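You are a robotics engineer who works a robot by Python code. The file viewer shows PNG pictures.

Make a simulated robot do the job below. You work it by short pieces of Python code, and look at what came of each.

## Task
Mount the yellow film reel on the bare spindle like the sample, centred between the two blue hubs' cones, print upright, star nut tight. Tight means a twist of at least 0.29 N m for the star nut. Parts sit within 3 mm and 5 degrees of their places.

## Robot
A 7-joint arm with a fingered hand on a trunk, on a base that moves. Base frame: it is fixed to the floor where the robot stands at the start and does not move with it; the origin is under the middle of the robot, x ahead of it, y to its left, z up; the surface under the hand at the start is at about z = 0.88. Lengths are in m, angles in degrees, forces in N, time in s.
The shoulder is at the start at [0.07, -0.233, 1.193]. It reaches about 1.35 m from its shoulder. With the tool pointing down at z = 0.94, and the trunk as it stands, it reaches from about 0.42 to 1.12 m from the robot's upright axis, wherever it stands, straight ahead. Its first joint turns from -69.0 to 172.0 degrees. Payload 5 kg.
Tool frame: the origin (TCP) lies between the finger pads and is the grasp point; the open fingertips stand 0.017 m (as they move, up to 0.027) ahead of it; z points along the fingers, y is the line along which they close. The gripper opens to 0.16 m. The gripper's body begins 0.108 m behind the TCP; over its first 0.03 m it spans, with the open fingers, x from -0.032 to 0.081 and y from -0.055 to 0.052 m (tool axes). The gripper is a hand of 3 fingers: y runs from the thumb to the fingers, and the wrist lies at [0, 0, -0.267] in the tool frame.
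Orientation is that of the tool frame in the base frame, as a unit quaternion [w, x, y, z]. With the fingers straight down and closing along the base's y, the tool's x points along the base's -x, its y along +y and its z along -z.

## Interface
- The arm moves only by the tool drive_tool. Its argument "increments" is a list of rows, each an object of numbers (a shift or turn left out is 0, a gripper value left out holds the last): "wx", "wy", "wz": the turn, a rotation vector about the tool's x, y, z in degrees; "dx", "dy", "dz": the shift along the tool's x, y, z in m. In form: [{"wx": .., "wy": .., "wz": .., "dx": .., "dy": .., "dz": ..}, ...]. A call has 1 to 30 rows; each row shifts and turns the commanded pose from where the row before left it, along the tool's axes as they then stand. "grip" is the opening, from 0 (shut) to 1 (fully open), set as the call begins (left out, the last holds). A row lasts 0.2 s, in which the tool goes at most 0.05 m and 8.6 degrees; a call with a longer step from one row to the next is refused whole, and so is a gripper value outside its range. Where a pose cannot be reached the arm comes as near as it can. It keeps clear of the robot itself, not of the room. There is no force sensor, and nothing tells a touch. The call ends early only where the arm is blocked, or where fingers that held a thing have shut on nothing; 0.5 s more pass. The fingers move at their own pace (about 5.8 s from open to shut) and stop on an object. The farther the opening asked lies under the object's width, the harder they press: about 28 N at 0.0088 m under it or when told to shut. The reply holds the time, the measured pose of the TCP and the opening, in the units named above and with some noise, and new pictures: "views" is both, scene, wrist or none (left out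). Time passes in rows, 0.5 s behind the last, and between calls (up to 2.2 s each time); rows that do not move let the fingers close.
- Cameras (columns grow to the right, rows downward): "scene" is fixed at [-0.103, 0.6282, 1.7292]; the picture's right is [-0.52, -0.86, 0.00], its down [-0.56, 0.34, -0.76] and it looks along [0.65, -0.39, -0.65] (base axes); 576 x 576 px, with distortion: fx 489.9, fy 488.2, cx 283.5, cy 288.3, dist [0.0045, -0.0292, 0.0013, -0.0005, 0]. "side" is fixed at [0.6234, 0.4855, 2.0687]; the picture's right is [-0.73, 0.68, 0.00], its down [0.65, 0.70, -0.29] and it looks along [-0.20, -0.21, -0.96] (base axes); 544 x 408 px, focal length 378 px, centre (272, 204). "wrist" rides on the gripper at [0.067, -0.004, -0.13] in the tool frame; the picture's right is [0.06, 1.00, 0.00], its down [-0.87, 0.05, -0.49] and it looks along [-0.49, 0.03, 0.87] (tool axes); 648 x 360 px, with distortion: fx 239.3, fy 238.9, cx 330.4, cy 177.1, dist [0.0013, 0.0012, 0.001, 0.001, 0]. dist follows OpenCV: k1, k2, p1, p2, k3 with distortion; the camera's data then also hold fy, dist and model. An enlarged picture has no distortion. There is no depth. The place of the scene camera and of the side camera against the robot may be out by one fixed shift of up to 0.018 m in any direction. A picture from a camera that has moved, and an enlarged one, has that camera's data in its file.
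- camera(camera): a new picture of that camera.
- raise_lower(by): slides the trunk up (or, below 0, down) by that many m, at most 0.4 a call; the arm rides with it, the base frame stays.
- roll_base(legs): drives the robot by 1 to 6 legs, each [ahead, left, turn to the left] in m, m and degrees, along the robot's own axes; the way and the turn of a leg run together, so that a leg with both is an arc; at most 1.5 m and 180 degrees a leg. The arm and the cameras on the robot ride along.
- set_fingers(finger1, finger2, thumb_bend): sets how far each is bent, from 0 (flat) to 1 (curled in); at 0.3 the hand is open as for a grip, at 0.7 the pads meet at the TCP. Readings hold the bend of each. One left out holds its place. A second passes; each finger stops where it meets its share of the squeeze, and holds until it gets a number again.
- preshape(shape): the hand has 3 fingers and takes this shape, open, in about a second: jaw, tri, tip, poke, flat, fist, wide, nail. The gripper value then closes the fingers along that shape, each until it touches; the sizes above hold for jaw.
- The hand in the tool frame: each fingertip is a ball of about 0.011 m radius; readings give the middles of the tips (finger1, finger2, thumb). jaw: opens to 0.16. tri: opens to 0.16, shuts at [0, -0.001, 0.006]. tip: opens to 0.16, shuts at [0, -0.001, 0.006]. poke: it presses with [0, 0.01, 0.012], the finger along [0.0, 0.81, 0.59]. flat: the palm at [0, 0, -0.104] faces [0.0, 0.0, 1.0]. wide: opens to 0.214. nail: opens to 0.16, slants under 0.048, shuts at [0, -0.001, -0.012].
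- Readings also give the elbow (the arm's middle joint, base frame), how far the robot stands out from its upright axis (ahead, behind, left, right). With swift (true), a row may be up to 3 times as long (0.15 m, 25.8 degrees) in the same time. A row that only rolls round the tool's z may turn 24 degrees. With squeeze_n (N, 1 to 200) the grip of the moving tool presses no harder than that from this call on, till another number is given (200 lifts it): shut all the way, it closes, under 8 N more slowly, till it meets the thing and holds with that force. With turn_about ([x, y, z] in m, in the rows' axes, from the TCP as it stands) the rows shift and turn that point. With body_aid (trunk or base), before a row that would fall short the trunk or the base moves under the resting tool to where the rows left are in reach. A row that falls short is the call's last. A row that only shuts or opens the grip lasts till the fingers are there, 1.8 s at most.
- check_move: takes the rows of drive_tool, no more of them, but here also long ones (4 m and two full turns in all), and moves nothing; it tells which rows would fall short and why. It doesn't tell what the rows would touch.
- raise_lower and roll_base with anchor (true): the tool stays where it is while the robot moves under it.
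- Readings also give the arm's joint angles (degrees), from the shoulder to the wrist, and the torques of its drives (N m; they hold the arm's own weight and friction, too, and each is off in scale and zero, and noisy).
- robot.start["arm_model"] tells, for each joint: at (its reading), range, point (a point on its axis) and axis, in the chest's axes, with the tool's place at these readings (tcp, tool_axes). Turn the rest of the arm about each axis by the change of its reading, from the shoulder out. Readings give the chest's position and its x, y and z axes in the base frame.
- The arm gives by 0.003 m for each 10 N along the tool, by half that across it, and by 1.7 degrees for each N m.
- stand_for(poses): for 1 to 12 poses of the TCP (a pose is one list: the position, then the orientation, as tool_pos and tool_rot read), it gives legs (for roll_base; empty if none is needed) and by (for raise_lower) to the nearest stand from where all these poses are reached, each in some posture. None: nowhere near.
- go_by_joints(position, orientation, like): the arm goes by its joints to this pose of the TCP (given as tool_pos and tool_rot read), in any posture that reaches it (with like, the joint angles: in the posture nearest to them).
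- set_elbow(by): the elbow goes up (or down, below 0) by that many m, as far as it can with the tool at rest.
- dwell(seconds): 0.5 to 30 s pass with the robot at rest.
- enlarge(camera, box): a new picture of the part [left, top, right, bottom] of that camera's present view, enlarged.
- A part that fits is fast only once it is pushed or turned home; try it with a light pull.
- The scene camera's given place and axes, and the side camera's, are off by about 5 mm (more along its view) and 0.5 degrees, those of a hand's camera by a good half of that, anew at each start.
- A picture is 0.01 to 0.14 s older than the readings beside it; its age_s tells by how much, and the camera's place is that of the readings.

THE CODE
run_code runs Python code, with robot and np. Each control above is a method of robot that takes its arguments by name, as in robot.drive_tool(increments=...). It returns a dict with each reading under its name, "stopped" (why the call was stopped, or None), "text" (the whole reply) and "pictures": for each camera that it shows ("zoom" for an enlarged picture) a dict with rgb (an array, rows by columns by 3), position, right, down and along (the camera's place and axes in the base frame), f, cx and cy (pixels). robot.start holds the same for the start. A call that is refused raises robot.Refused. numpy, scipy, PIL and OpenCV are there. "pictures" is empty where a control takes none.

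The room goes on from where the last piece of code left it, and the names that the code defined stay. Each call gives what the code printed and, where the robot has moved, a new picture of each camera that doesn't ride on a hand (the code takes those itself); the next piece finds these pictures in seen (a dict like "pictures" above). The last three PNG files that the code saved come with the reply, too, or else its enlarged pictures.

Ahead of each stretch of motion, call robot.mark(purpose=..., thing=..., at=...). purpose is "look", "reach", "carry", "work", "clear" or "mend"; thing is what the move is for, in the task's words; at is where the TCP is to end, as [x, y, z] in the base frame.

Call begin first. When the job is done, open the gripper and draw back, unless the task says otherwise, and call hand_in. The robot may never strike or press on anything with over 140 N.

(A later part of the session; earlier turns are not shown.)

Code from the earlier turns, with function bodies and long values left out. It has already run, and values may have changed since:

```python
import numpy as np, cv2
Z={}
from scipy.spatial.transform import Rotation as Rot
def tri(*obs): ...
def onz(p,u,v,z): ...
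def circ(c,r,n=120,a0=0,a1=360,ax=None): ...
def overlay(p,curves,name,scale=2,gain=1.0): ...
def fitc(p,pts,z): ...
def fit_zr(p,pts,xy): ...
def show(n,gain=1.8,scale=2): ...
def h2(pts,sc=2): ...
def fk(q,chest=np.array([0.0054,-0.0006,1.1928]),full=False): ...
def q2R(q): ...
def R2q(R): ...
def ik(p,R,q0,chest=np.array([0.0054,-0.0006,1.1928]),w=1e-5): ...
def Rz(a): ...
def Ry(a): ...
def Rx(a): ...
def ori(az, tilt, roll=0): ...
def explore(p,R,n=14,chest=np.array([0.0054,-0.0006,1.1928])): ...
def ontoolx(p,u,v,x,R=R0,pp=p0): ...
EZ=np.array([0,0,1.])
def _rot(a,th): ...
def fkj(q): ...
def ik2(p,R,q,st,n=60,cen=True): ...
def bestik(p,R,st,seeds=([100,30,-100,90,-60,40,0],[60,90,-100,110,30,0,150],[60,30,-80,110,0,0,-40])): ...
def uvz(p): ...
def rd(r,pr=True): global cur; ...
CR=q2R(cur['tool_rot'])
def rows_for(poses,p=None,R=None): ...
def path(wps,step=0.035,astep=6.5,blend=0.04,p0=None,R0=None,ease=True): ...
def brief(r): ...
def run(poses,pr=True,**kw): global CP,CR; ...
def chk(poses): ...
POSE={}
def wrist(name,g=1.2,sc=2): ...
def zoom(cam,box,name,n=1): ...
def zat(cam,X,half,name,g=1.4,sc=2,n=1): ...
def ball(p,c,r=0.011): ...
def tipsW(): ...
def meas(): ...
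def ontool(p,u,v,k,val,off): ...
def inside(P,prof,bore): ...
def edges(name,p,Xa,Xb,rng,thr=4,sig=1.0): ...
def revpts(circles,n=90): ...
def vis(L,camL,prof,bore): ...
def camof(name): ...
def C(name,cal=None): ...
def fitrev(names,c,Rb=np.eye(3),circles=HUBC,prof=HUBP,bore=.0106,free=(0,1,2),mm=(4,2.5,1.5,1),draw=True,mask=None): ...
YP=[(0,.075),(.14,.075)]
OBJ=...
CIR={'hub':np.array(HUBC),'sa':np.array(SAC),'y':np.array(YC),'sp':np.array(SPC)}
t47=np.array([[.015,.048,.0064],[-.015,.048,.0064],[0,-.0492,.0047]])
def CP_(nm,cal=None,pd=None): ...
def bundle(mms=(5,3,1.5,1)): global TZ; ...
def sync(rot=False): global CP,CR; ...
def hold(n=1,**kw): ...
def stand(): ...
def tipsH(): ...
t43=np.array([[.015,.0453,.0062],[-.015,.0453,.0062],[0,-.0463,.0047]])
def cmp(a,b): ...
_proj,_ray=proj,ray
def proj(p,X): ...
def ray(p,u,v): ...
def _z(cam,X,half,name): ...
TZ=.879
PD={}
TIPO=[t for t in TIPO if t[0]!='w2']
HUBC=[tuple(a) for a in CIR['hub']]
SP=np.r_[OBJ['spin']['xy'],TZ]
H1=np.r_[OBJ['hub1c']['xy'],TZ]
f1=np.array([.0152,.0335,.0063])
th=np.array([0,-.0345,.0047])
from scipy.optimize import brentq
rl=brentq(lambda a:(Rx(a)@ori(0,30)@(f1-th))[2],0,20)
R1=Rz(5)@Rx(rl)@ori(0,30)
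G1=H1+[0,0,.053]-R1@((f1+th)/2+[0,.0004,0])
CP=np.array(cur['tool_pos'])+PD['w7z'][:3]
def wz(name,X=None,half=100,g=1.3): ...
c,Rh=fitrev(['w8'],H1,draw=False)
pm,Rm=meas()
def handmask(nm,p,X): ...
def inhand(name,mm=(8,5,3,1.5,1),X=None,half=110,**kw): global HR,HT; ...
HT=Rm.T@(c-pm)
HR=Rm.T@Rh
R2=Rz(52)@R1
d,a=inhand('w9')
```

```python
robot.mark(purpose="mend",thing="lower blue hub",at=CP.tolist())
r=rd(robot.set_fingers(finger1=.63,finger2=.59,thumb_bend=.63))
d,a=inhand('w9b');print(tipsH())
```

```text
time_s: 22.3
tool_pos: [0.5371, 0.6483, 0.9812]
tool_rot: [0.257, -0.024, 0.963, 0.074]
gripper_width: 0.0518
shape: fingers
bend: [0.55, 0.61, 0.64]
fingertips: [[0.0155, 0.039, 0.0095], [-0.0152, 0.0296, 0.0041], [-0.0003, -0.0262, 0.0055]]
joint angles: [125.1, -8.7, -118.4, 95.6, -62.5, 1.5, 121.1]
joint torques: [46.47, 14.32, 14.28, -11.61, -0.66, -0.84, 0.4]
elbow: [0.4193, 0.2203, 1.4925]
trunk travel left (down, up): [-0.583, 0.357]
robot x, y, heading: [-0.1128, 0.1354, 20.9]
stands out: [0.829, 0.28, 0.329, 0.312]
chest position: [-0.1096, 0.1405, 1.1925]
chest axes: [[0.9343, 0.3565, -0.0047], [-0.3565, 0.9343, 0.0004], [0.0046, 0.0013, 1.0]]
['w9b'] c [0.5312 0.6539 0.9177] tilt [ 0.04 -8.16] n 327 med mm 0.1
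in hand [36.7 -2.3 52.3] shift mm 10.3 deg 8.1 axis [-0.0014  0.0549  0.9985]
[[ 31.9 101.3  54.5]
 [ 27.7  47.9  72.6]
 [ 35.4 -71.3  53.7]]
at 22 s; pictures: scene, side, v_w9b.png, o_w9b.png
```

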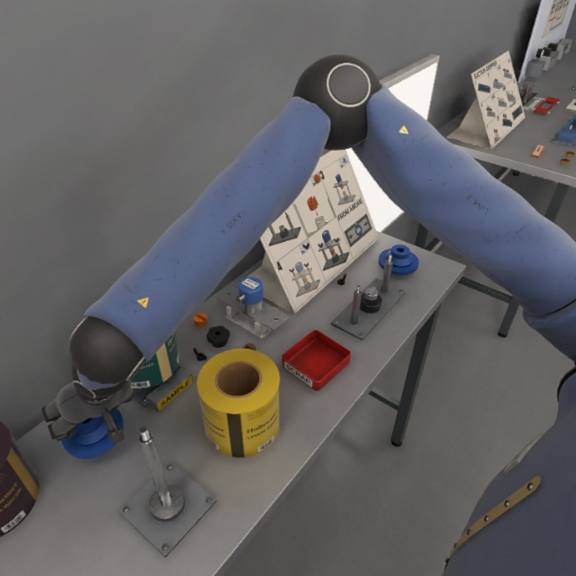

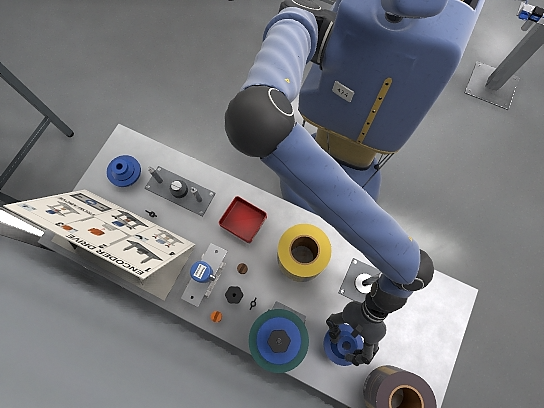

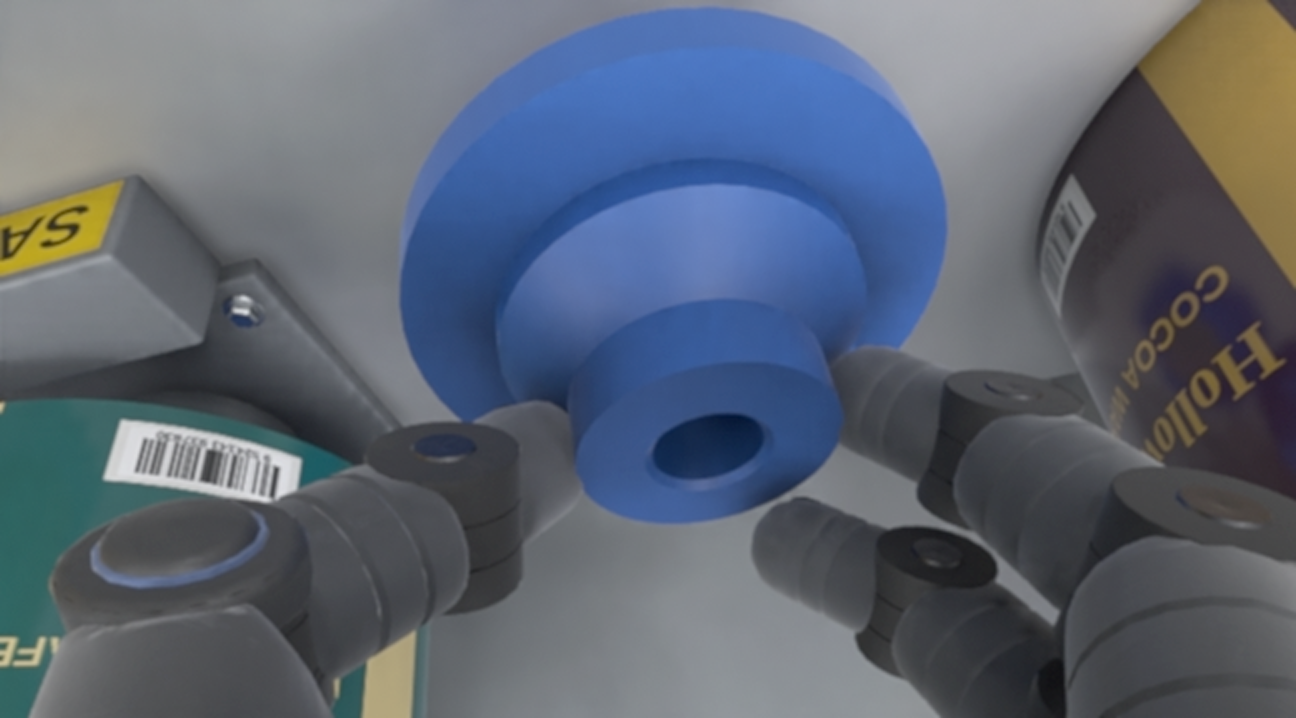

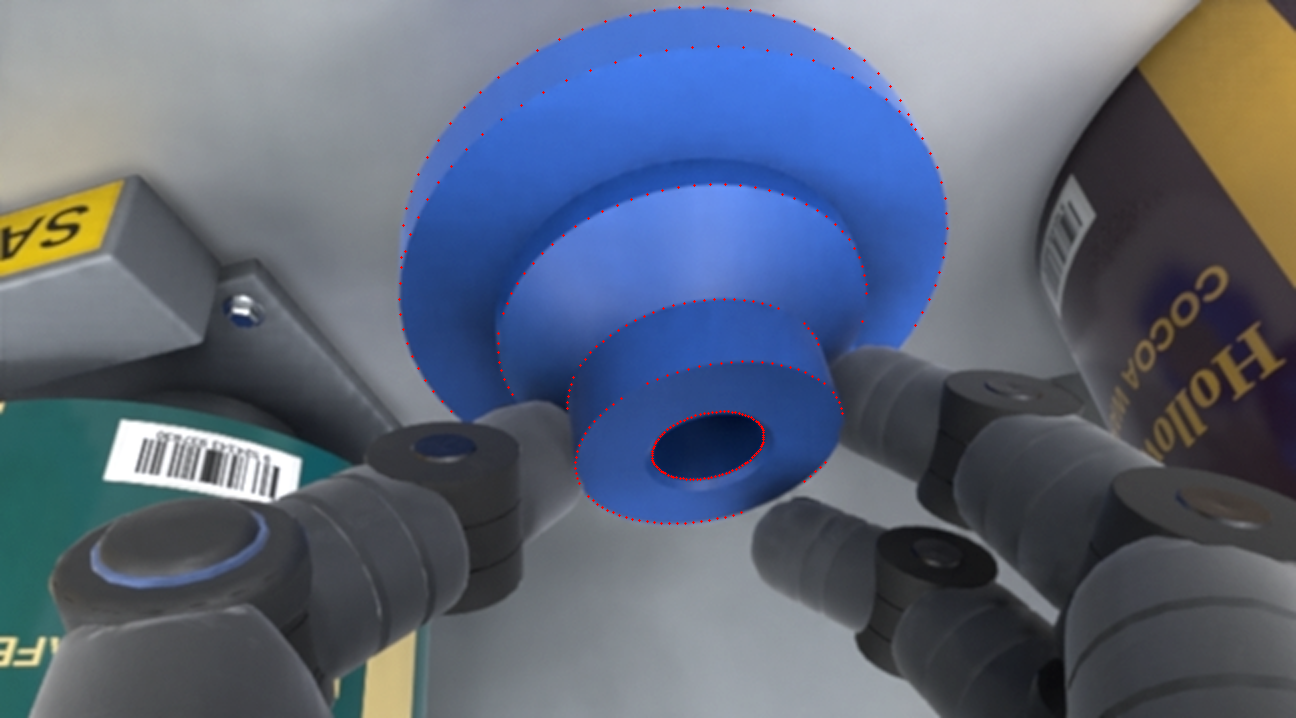

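```python
def level(R,HRz,tgt=EZ):
    ax=R@HRz;v=np.cross(ax,tgt);n=np.linalg.norm(v);return Rot.from_rotvec(v/n*np.arctan2(n,ax@tgt)).as_matrix()@R
R2=level(Rz(52)@R1,HR[:,2]);hov=SP+[0,0,.247]-R2@HT
robot.mark(purpose="carry",thing="lower blue hub",at=(SP+[0,0,.021]-R2@HT).tolist())
ps=path([(np.r_[CP[:2]+[-.015,0],1.23],Rz(-37)@R2),(hov+[0,0,.035],R2),(hov,R2)],step=.03,blend=.04);chk(ps);run(ps)
inhand('w10');print(tipsH());zat('scene',SP+[0,0,.26],56,'c10');zat('side',SP+[0,0,.27],36,'s10')
```

```text
18 rows: every row is in reach
fingertips at the last pose, as now bent (base frame): [[0.325, 0.599, 1.181], [0.348, 0.612, 1.199], [0.386, 0.572, 1.18]]
t 27.1 stop None pos [0.3644, 0.5841, 1.1881] err mm [-0.   0.3 -2.1] deg [-0.21 -0.11 -0.18] w 0.0518
  q [138.0, 12.7, -103.7, 116.8, -46.3, 12.9, 82.9] tq [37.08, 6.55, 14.91, -15.65, 1.1, -1.01, 0.36]
  tips [[0.0153, 0.0402, 0.0103], [-0.0155, 0.03, 0.0032], [0.0004, -0.0251, 0.005]] bend [0.55, 0.6, 0.64] elbow [0.4189, -0.0008, 1.6021] chest z 1.1931
['w10'] c [0.3553 0.5832 1.1244] tilt [-0.05 -0.38] n 329 med mm 0.09
in hand [37.2 -4.5 52.4] shift mm 2.3 deg 0.4 axis [-0.0085  0.0045  1.    ]
[[ 35.   99.   55. ]
 [ 29.4  50.2  74.3]
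 [ 32.5 -70.6  54.4]]
at 27 s; pictures: scene, side, o_w10.png, v_c10.png, v_s10.png
```

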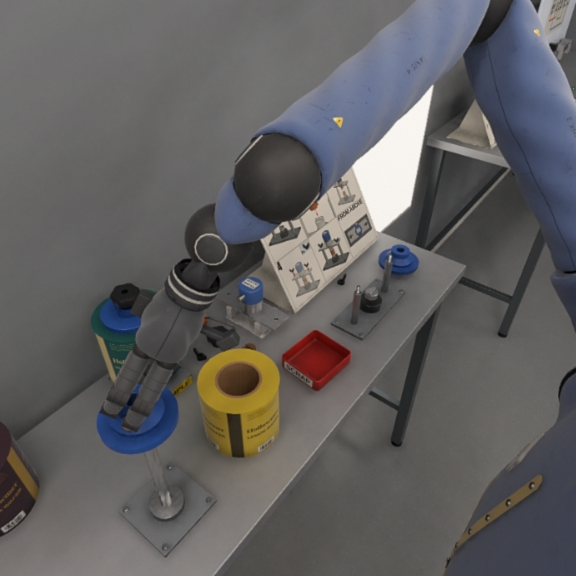

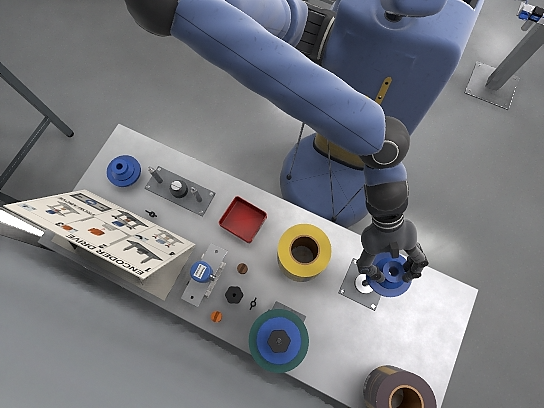

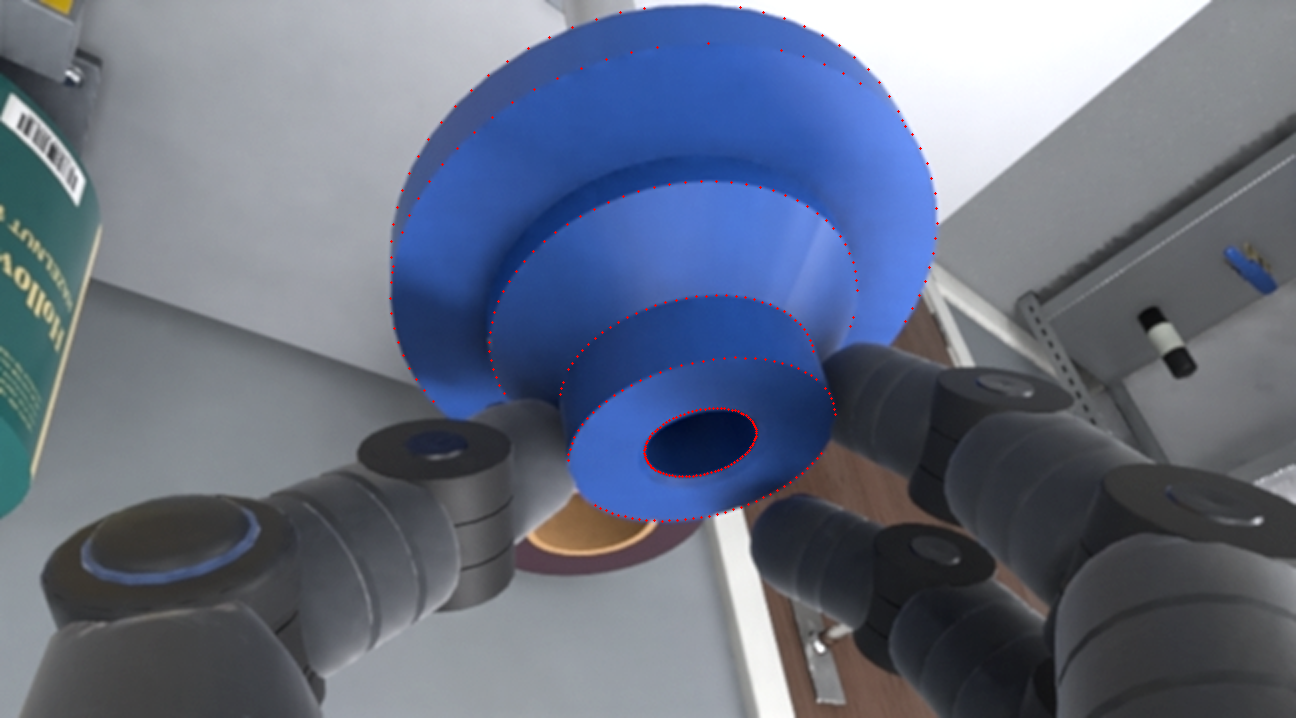

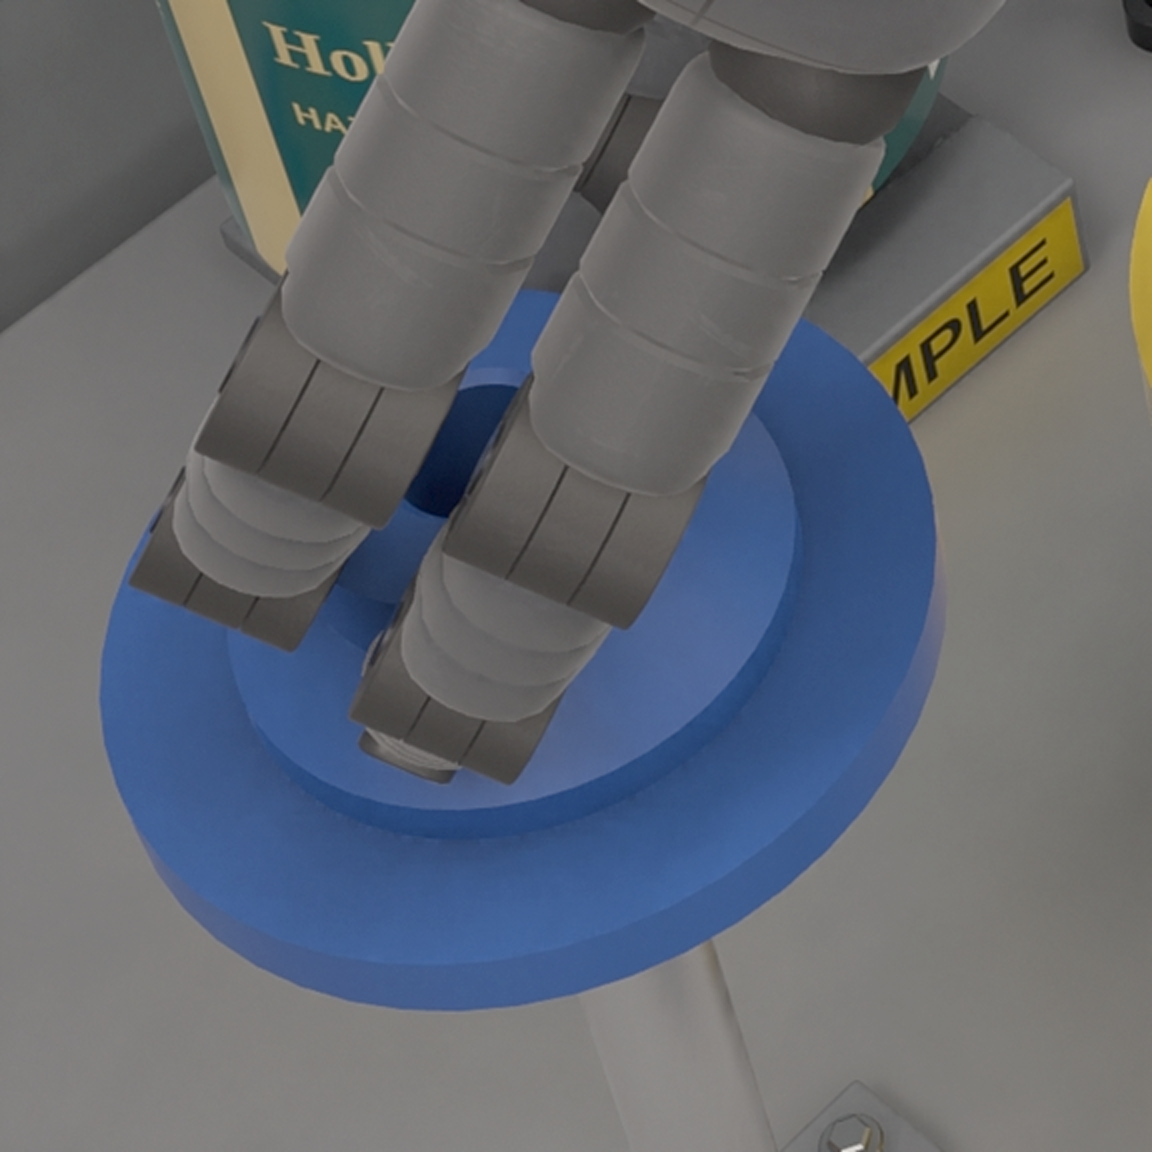

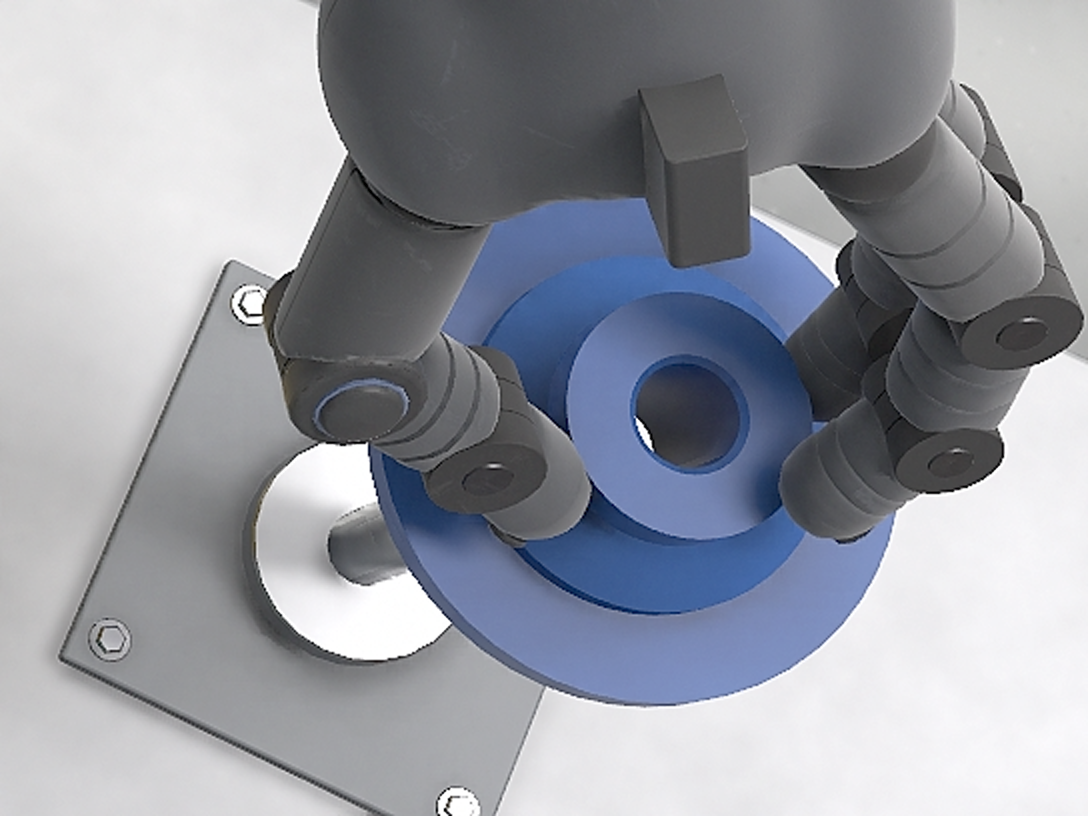

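```python
for k in ['w0','w1','w2','w3','w4','w5','w6','w7','w7z','w8','w9','w9b','w10']:
    p=Z[k];t,R=POSE[k][:2];print(k,(R.T@(p['position']-t)*1e3).round(1),R.T@p['along'],R.T@p['right'])
pm,Rm=meas();c,Rh=fitrev(['c10','s10'],pm+Rm@HT,Rm@HR,free=range(5),mask=handmask,draw=False)
print('rel spindle',((c-SP)*1e3).round(1),Rh[:,2])
print(tri((C('z3'),*h2([(425,141)])[0]),(C('b1'),353.7,163.3)))
```

```text
w0 [  64.6   -3.7 -128.2] [-0.4899  0.0315  0.8712] [ 0.0627  0.9981 -0.0009]
w1 [  66.7   -3.4 -129. ] [-0.4903  0.0308  0.871 ] [0.0636 0.9979 0.0004]
w2 [  64.8   -4.6 -128.8] [-0.4893  0.0304  0.8716] [ 0.0608  0.9981 -0.0008]
w3 [  66.9   -4.4 -128.6] [-0.4914  0.0342  0.8703] [ 0.0641  0.9979 -0.0031]
w4 [  66.1   -2.6 -128.9] [-0.4898  0.0358  0.8711] [ 0.0638  0.998  -0.0051]
w5 [  66.    -3.4 -127.5] [-0.4901  0.0341  0.871 ] [ 0.0657  0.9979 -0.0021]
w6 [  65.8   -5.2 -126.5] [-0.4897  0.0322  0.8712] [ 0.0636  0.9979 -0.0012]
w7 [  66.6   -3.7 -127.3] [-0.4926  0.0282  0.8698] [0.0625 0.9981 0.003 ]
w7z [  66.6   -3.7 -127.3] [-0.4926  0.0282  0.8698] [0.0625 0.9981 0.003 ]
w8 [  65.4   -3.8 -128. ] [-0.4889  0.0284  0.872 ] [0.06   0.9982 0.0012]
w9 [  66.6   -2.6 -128.5] [-0.4888  0.0309  0.872 ] [ 0.0623  0.998  -0.0003]
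w9b [  66.6   -2.7 -128.5] [-0.4888  0.0308  0.8719] [ 0.0625  0.998  -0.0001]
w10 [  67.    -5.2 -128.5] [-0.4871  0.0315  0.8728] [ 0.061   0.9982 -0.0021]
['c10', 's10'] c [0.3547 0.5848 1.126 ] tilt [ 0.22 -0.28] n 408 med mm 0.05
rel spindle [  1.1   0.2 245.9] [-0.0135  0.0007  0.9999]
(array([0.3536, 0.5844, 1.1152]), [0.0003, 0.0003])
at 27 s; pictures: none, as the robot has not moved
```

```python
ks=['w0','w1','w2','w3','w4','w5','w6','w7','w8','w9','w10']
MT=np.mean([POSE[k][1].T@(Z[k]['position']-POSE[k][0]) for k in ks],0)
MR=Rot.from_matrix([POSE[k][1].T@np.c_[Z[k]['right'],Z[k]['down'],Z[k]['along']] for k in ks]).mean().as_matrix()
def campose(nm):
    p=Z[nm];R=np.c_[p['right'],p['down'],p['along']]@MR.T;return p['position']-R@MT,R
def inhand(name,mm=(8,5,3,1.5,1),X=None,half=110,**kw):
    global HT,HR
    wz(name,X=X,half=half);pm,Rm=campose(name);c,Rh=fitrev([name],pm+Rm@HT,Rm@HR,free=range(5),mm=mm,mask=handmask,**kw)
    t,r=Rm.T@(c-pm),Rm.T@Rh;d=np.linalg.norm(t-HT);a=np.degrees(np.arccos(np.clip(r[:,2]@HR[:,2],-1,1)));HT,HR=t,r
    print('in hand',(t*1e3).round(1),'shift mm',round(d*1e3,1),'deg',round(a,1),'axis',Rh[:,2]);return d,a
top=CP+[-.0006,-.0003,0];end=top+[0,0,-(.2459-.0207)]
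Y=np.r_[OBJ['reel']['xy'],TZ]
for nm,t in [('cam',[.07,-.004,-.135]),('thumbPIP',[0,-.065,-.058]),('palm',[.02,-.04,-.12]),('box',[-.045,0,-.115])]:
    X=end+CR@t;print(nm,'to reel axis',np.linalg.norm((X-Y)[:2]).round(3),'z over reel',(X[2]-TZ-.14).round(3),'to spindle',np.linalg.norm((X-SP)[:2]).round(3))
e0=np.array(cur['tool_pos'])-CP
run(path([(top+[0,0,-.012],CR),(top+[0,0,-.045],CR)],step=.009,blend=.003))
e=np.array(cur['tool_pos'])-CP-e0;d,a=inhand('w11',draw=False)
if abs(e[2])<.003 and a<3:
    run(path([(top+[0,0,-.10],CR)],step=.014))
    e=np.array(cur['tool_pos'])-CP-e0;d,a=inhand('w12',draw=False)
zat('scene',SP+[0,0,.2],56,'c11');zat('side',SP+[0,0,.2],36,'s11')
```

```text
cam to reel axis 0.146 z over reel 0.024 to spindle 0.127
thumbPIP to reel axis 0.127 z over reel -0.018 to spindle 0.086
palm to reel axis 0.115 z over reel 0.029 to spindle 0.098
box to reel axis 0.173 z over reel 0.065 to spindle 0.035
t 29.2 stop None pos [0.3652, 0.5833, 1.1446] err mm [ 1.4 -0.2 -0.6] deg [-0.28 -0.03 -0.06] w 0.0518
  q [135.5, 11.8, -105.3, 118.9, -45.4, 8.3, 83.4] tq [36.14, 6.74, 15.12, -15.76, 1.06, -0.99, 0.51]
  tips [[0.0153, 0.0402, 0.0103], [-0.0155, 0.03, 0.0032], [0.0004, -0.0251, 0.005]] bend [0.55, 0.6, 0.64] elbow [0.4334, 0.0127, 1.5815] chest z 1.1928
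['w11'] c [0.3543 0.5835 1.08  ] tilt [ 0.1  -0.18] n 332 med mm 0.1
in hand [35.7 -3.3 52.6] shift mm 1.9 deg 0.8 axis [-0.0111  0.004   0.9999]
t 30.9 stop None pos [0.3633, 0.5836, 1.0889] err mm [-0.5  0.1 -1.3] deg [-0.28 -0.03 -0.06] w 0.0518
  q [132.1, 10.4, -107.7, 120.8, -44.1, 2.6, 83.6] tq [38.6, 6.04, 15.46, -15.35, 1.12, -1.08, 0.42]
  tips [[0.0153, 0.0402, 0.0103], [-0.0155, 0.03, 0.0032], [0.0004, -0.0251, 0.005]] bend [0.55, 0.6, 0.64] elbow [0.4532, 0.0343, 1.5631] chest z 1.1932
['w12'] c [0.3554 0.5846 1.0253] tilt [-0.    0.05] n 295 med mm 0.11
in hand [35.7 -3.4 52.5] shift mm 0.1 deg 1.1 axis [-0.0085  0.0038  0.9999]
at 31 s; pictures: scene, side, v_w12.png, v_c11.png, v_s11.png
```

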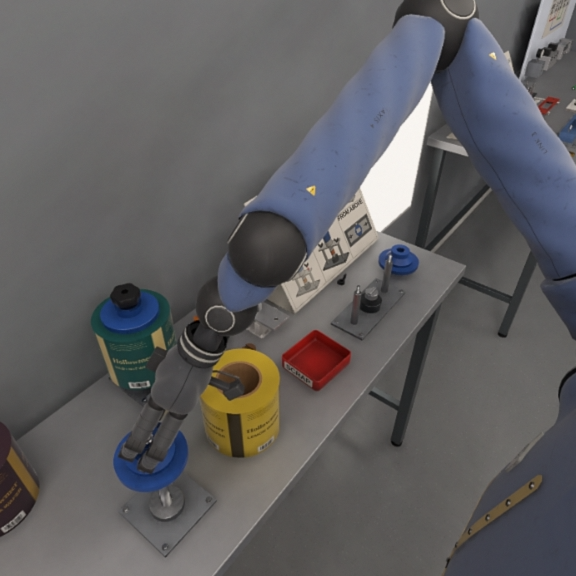

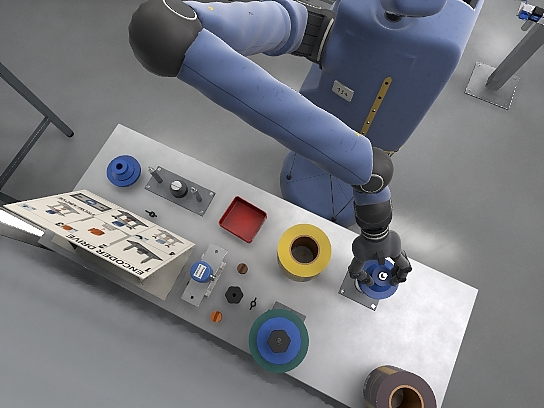

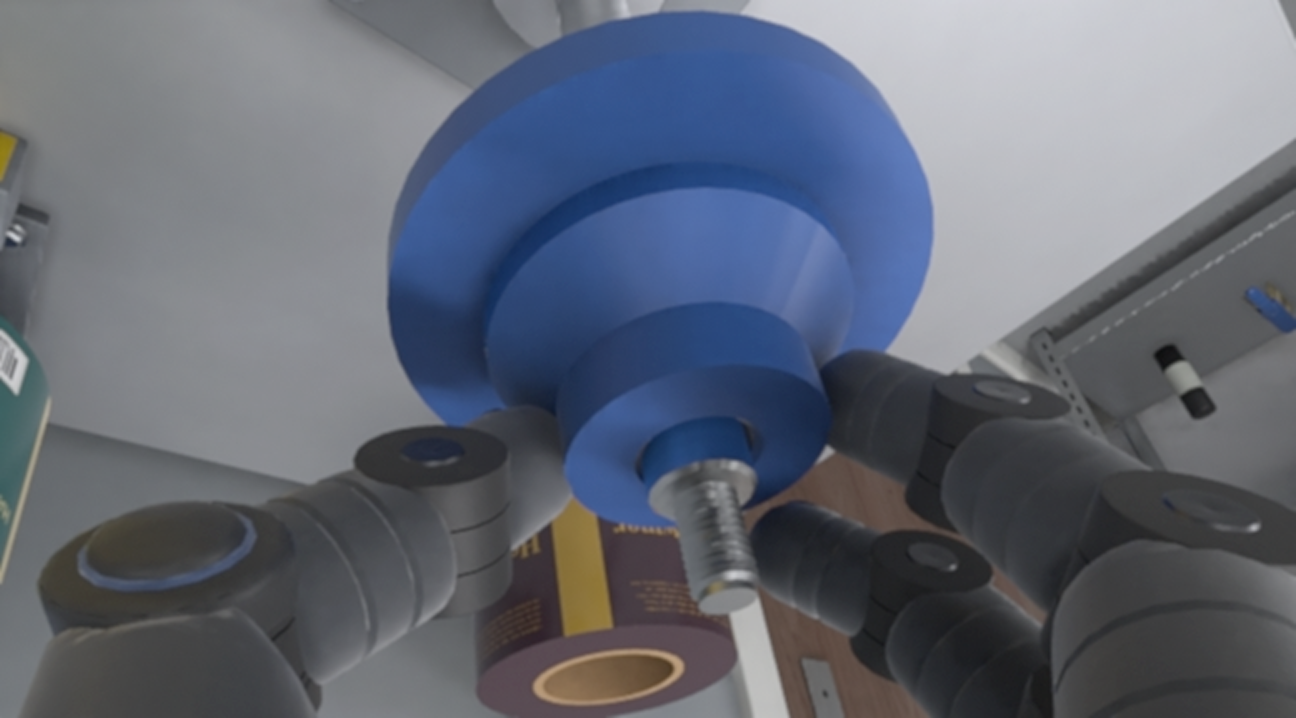

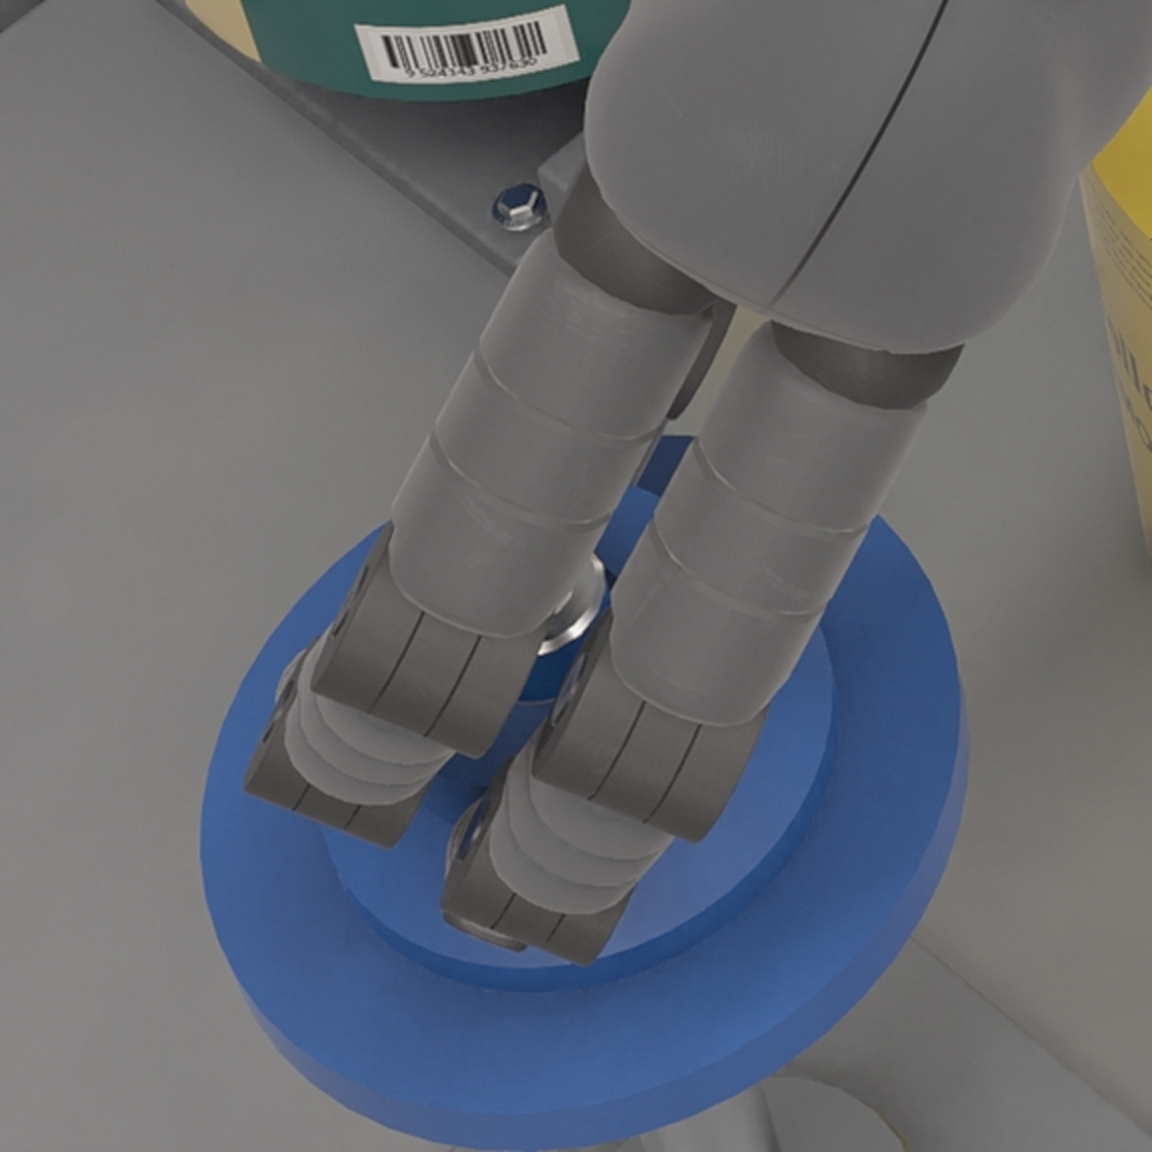

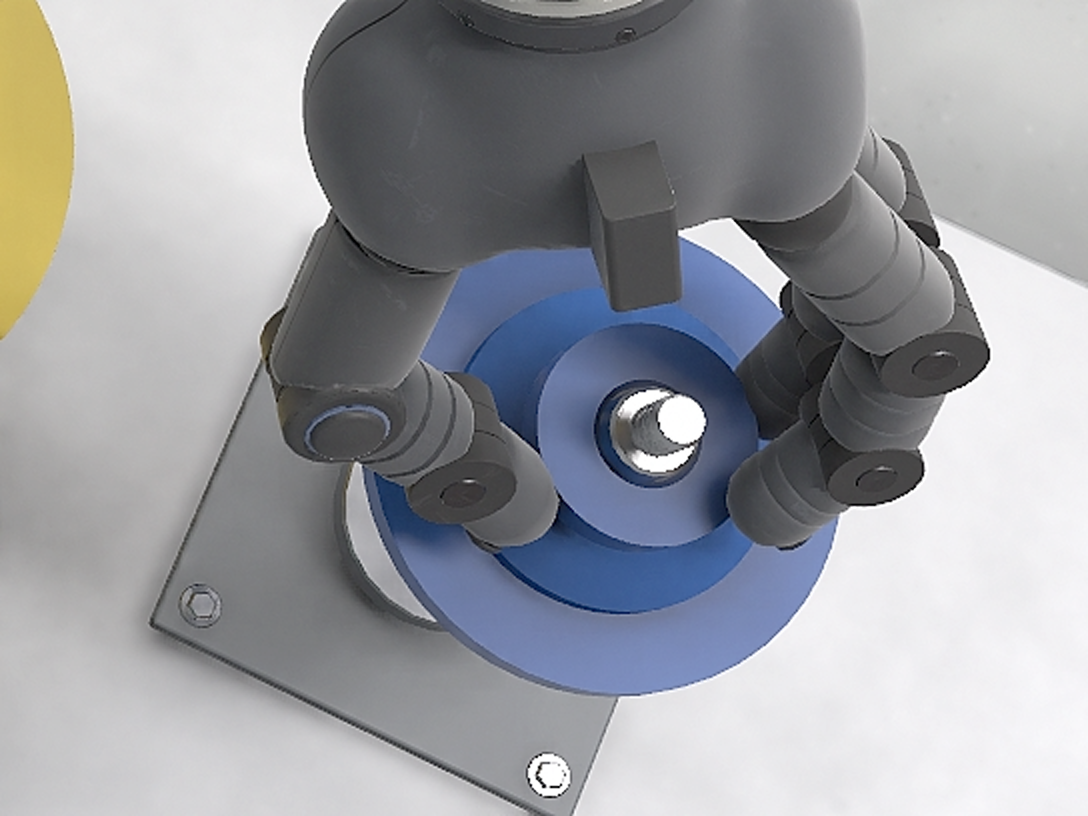

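```python
def ortho(M):
    u,_,vt=np.linalg.svd(M);return u@vt
def campose(nm):
    p=Z[nm];R=ortho(np.c_[p['right'],p['down'],p['along']])@MR.T;return p['position']-R@MT,R
HR=ortho(HR)
run(path([(end+[0,0,-.0005],CR)],step=.022))
wz('w13');pm,Rm=campose('w13');c,_=fitrev(['w13'],pm+Rm@HT,free=range(5),mask=handmask,draw=False);print('hub over table',c[2]-TZ)
assert abs(c[2]-TZ-.0207)<.003
back=-Rz(57)[:,0];R3=ori(57,0)
robot.mark(purpose="clear",thing="lower blue hub",at=(CP+back*.07+[0,0,.10]).tolist())
ps=[(CP+[0,0,.0003],CR),(CP+[0,0,.0006],CR),(CP+[0,0,.001],CR)]
run(ps,grip=.5,squeeze_n=200)
robot.mark(purpose="reach",thing="yellow film reel",at=(Y+[0,0,.132]).tolist())
ps=path([(CP+back*.07+[0,0,.11],CR),(Y+[0,0,.215],R3),(Y+[0,0,.172],R3)],step=.022,blend=.03);chk(ps);run(ps,grip=1)
wrist('w14');zat('scene',Y+[0,0,.12],70,'c14');zat('side',Y+[0,0,.14],40,'s14')
YC=[tuple(a) for a in CIR['y']]
yk=dict(circles=YC,prof=YP,bore=.037,mask=handmask,draw=False)
c,_=fitrev(['w14'],Y,**yk);pm,Rm=campose('w14');print('reel top in tool',Rm.T@(c+[0,0,.14]-pm));fitrev(['c14','s14'],Y,**yk);
```

```text
t 32.9 stop None pos [0.3648, 0.5845, 0.9639] err mm [ 1.   1.  -0.6] deg [-0.09  0.17 -0.04] w 0.0517
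  q [123.7, 7.0, -113.8, 122.6, -41.1, -9.7, 82.0] tq [38.72, 5.33, 13.41, -8.72, 1.03, -0.42, 0.32]
  tips [[0.0146, 0.0404, 0.0085], [-0.0155, 0.03, 0.0032], [0.0004, -0.0251, 0.005]] bend [0.55, 0.6, 0.64] elbow [0.4906, 0.0846, 1.4903] chest z 1.1927
['w13'] c [0.3537 0.5839 0.9015] tilt [-0.34  0.23] n 286 med mm 0.1
hub over table 0.021424765648118238
t 34.6 stop None pos [0.366, 0.5838, 0.9643] err mm [ 2.2  0.3 -1.2] deg [-0.29  0.11 -0.23] w 0.0808
  q [123.6, 7.0, -113.8, 122.6, -41.1, -9.7, 82.0] tq [39.56, 6.0, 14.21, -8.59, 0.8, -0.58, 0.59]
  tips [[0.0153, 0.0514, 0.0068], [-0.0148, 0.0512, 0.0052], [0.0003, -0.0522, 0.0059]] bend [0.5, 0.5, 0.49] elbow [0.4911, 0.0836, 1.4877] chest z 1.1926
18 rows: every row is in reach
fingertips at the last pose, as now bent (base frame): [[0.387, 0.41, 1.045], [0.404, 0.436, 1.045], [0.482, 0.367, 1.046]]
t 38.7 stop None pos [0.4385, 0.3948, 1.0517] err mm [ 0.5 -0.5 -0.4] deg [-0.1  -0.05 -0.03] w 0.1597
  q [136.3, 14.2, -118.5, 117.0, -56.0, 32.9, 65.3] tq [38.65, 2.88, 13.33, -11.7, -0.13, 0.25, 0.37]
  tips [[0.0144, 0.0913, 0.0061], [-0.0157, 0.0906, 0.0061], [-0.0001, -0.0918, 0.0045]] bend [0.3, 0.3, 0.3] elbow [0.4395, -0.012, 1.5838] chest z 1.1928
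['w14'] c [0.4381 0.3966 0.8804] tilt [0. 0.] n 227 med mm 0.31
reel top in tool [ 0.0001 -0.0004  0.0314]
['c14', 's14'] c [0.438  0.3952 0.8802] tilt [0. 0.] n 205 med mm 0.03
at 39 s; pictures: scene, side, v_w14.png, v_c14.png, v_s14.png
```

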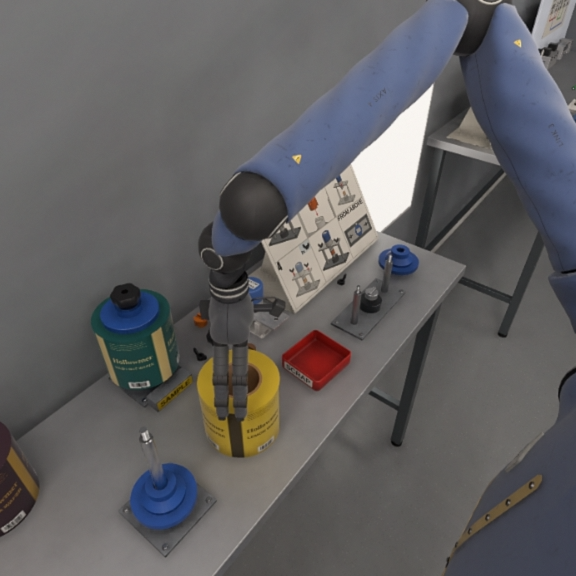

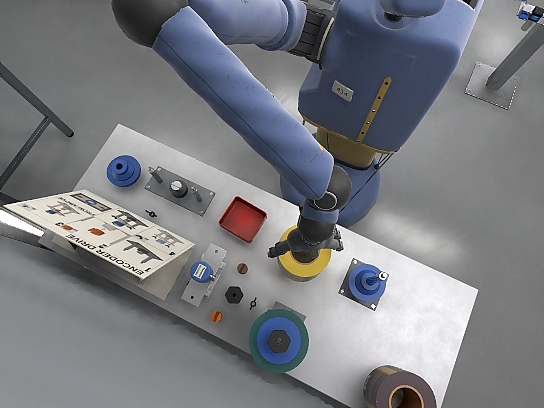

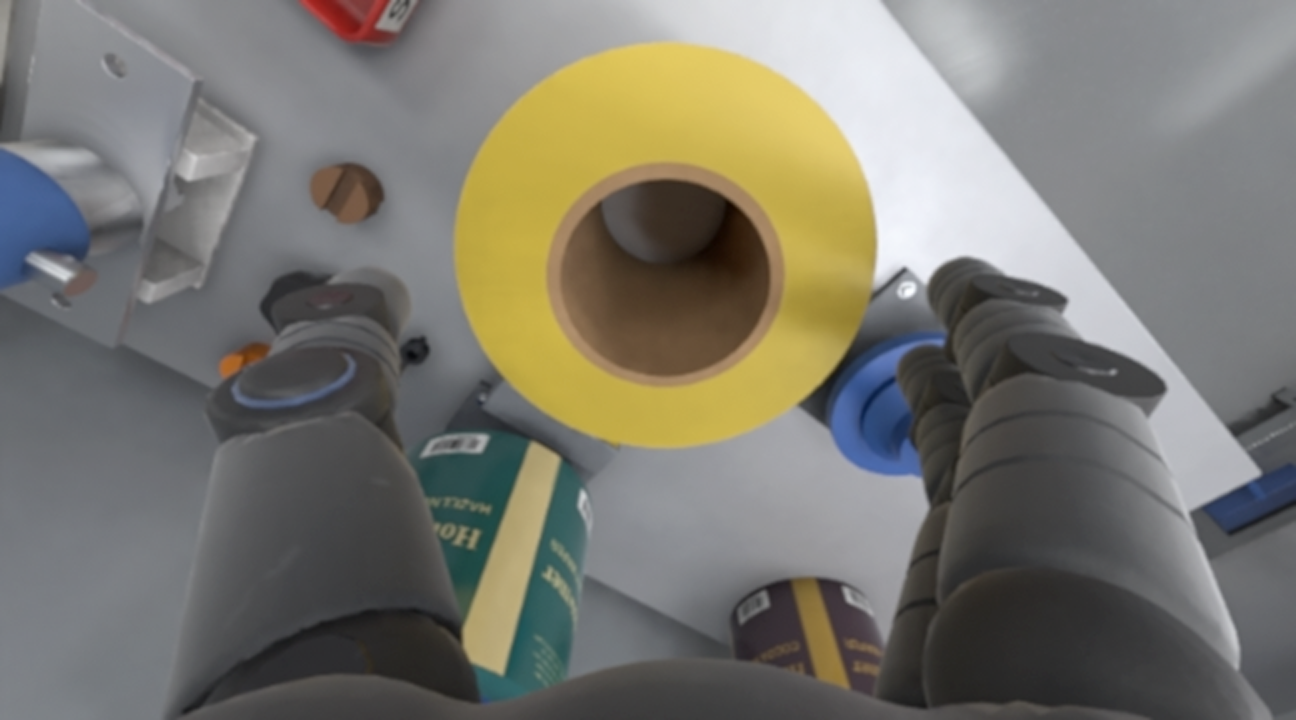

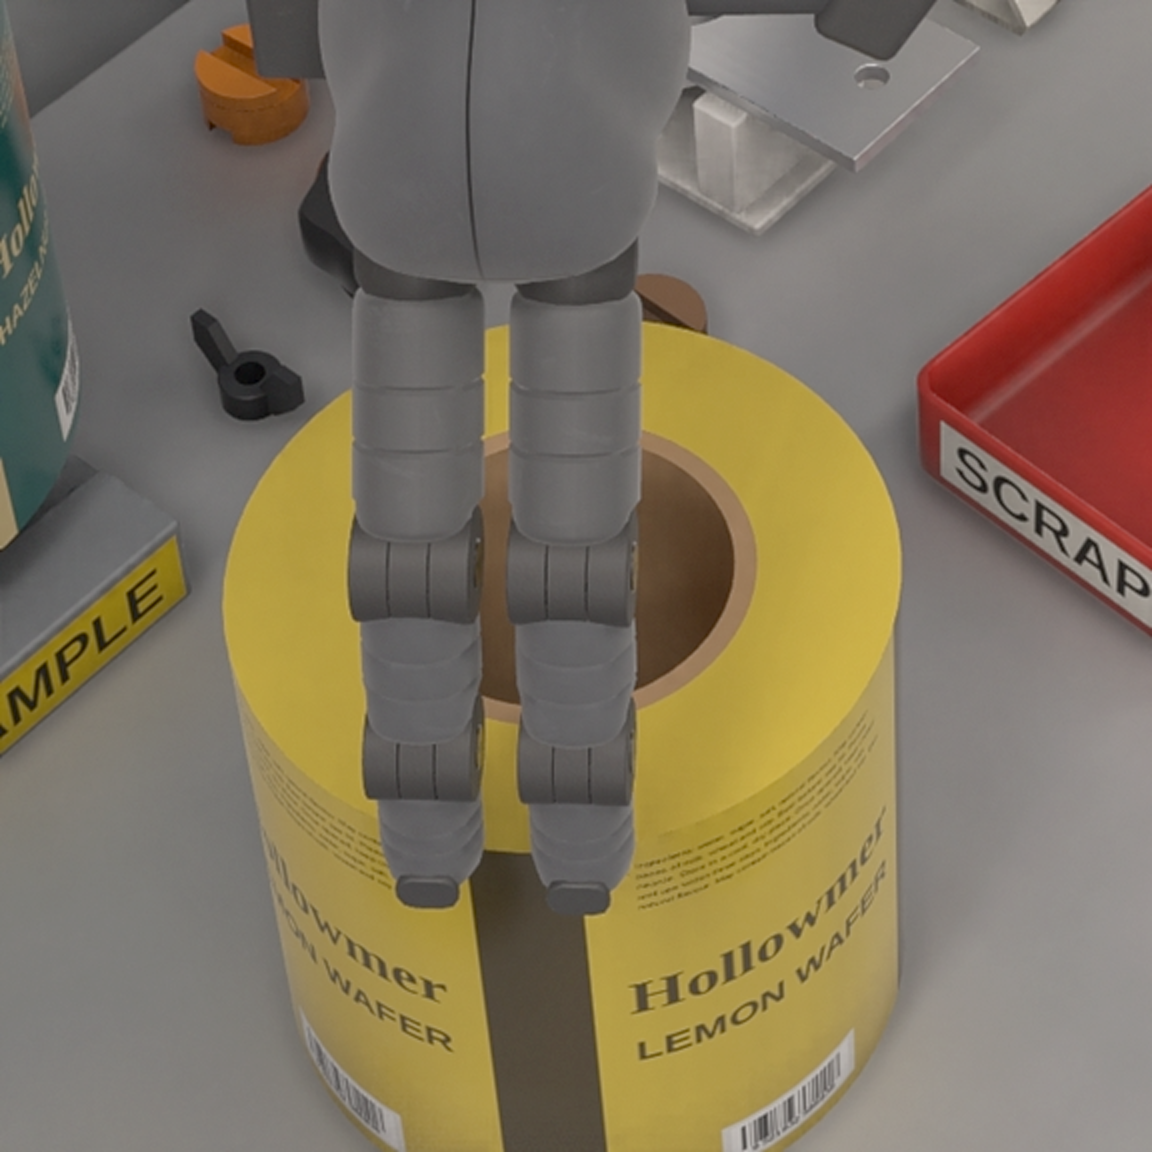

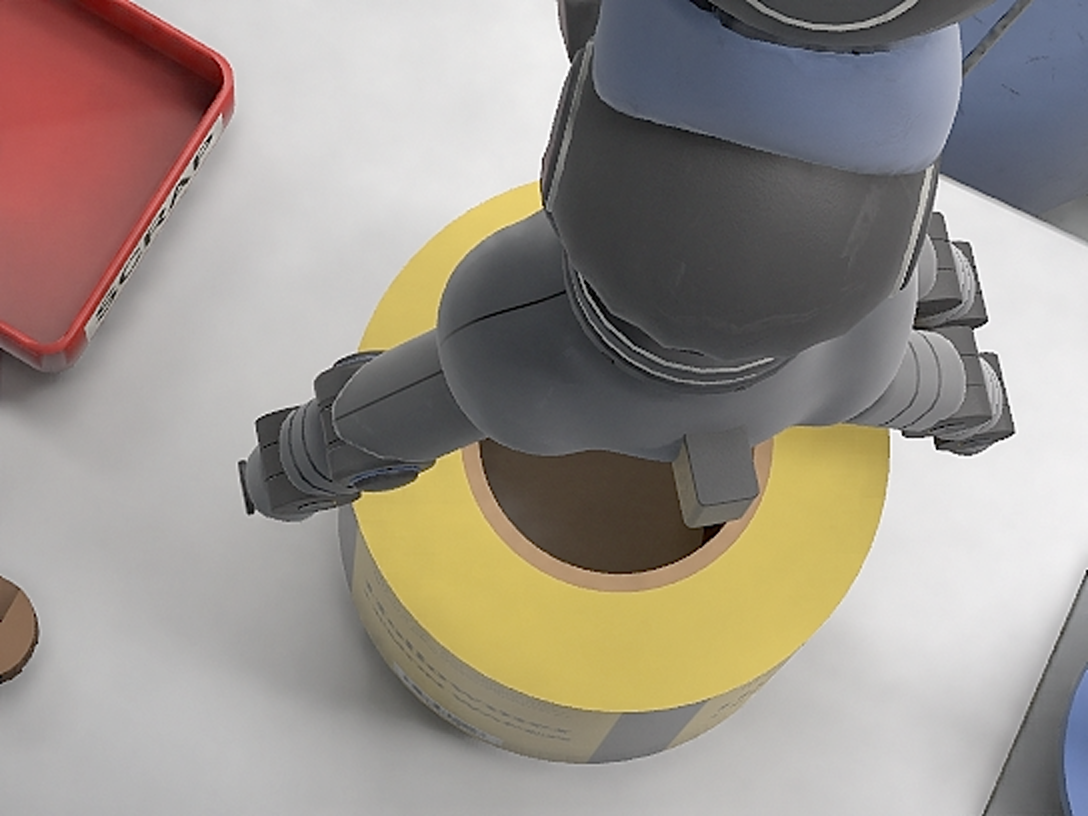

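```python
run(path([(CP+[0,0,-.041],R3)],step=.015))
wrist('w15');c,_=fitrev(['w15'],Y,**yk);pm,Rm=campose('w15');YT=Rm.T@(c-pm);print('reel top in tool',Rm.T@(c+[0,0,.14]-pm))
assert np.linalg.norm(YT[:2])<.003
hold(4,grip=0)
robot.mark(purpose="carry",thing="yellow film reel",at=(SP+[0,0,.048+.131]).tolist())
run(path([(CP+[0,0,.03],R3)],step=.012))
wrist('w16');pm,Rm=campose('w16');c,Ry_=fitrev(['w16'],pm+Rm@YT,free=range(5),**yk);print('reel top in tool',Rm.T@(c+Ry_@[0,0,.14]-pm))
zat('scene',Y+[0,0,.12],70,'c16');zat('side',Y+[0,0,.17],40,'s16');fitrev(['c16','s16'],c,free=range(5),**yk);
```

```text
t 40.1 stop None pos [0.4393, 0.3959, 1.0109] err mm [ 1.3  0.6 -0.2] deg [ 0.    0.   -0.03] w 0.1597
  q [133.5, 13.5, -119.9, 118.1, -54.6, 28.9, 66.3] tq [37.95, 2.54, 13.63, -10.58, 0.11, 0.2, 0.51]
  tips [[0.0144, 0.0913, 0.0061], [-0.0157, 0.0906, 0.0061], [-0.0001, -0.0918, 0.0045]] bend [0.3, 0.3, 0.3] elbow [0.4554, 0.0002, 1.5591] chest z 1.193
['w15'] c [0.44   0.3968 0.8802] tilt [0. 0.] n 208 med mm 0.27
reel top in tool [ 0.0005  0.0001 -0.0098]
t 41.8 stop None pos [0.4394, 0.3955, 1.0105] err mm [ 1.4  0.2 -0.6] deg [0.   0.   0.13] w 0.1423
  q [133.4, 13.6, -119.9, 118.0, -54.6, 28.9, 66.1] tq [38.39, 0.93, 15.52, -10.82, 0.94, 0.48, 0.69]
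  tips [[0.015, 0.0813, 0.0072], [-0.0146, 0.0801, 0.0067], [-0.0001, -0.0834, 0.0049]] bend [0.35, 0.35, 0.34] elbow [0.4567, 0.0008, 1.5601] chest z 1.1926
t 43.3 stop None pos [0.4391, 0.3959, 1.0389] err mm [ 1.1  0.6 -2.2] deg [-0.2  -0.11 -0.03] w 0.1421
  q [135.3, 14.2, -118.6, 117.5, -56.0, 31.5, 65.6] tq [49.13, 6.69, 17.95, -15.27, -0.08, 0.02, 0.64]
  tips [[0.015, 0.0813, 0.0072], [-0.0145, 0.0811, 0.0069], [-0.0001, -0.0834, 0.0049]] bend [0.35, 0.35, 0.34] elbow [0.4451, -0.0084, 1.5742] chest z 1.1947
['w16'] c [0.438  0.3958 0.9099] tilt [-0.06 -0.05] n 204 med mm 0.17
reel top in tool [ 0.0007  0.0009 -0.0097]
['c16', 's16'] c [0.4376 0.3946 0.9093] tilt [-0.15 -0.13] n 208 med mm 0.05
at 43 s; pictures: scene, side, v_w16.png, v_c16.png, v_s16.png
```

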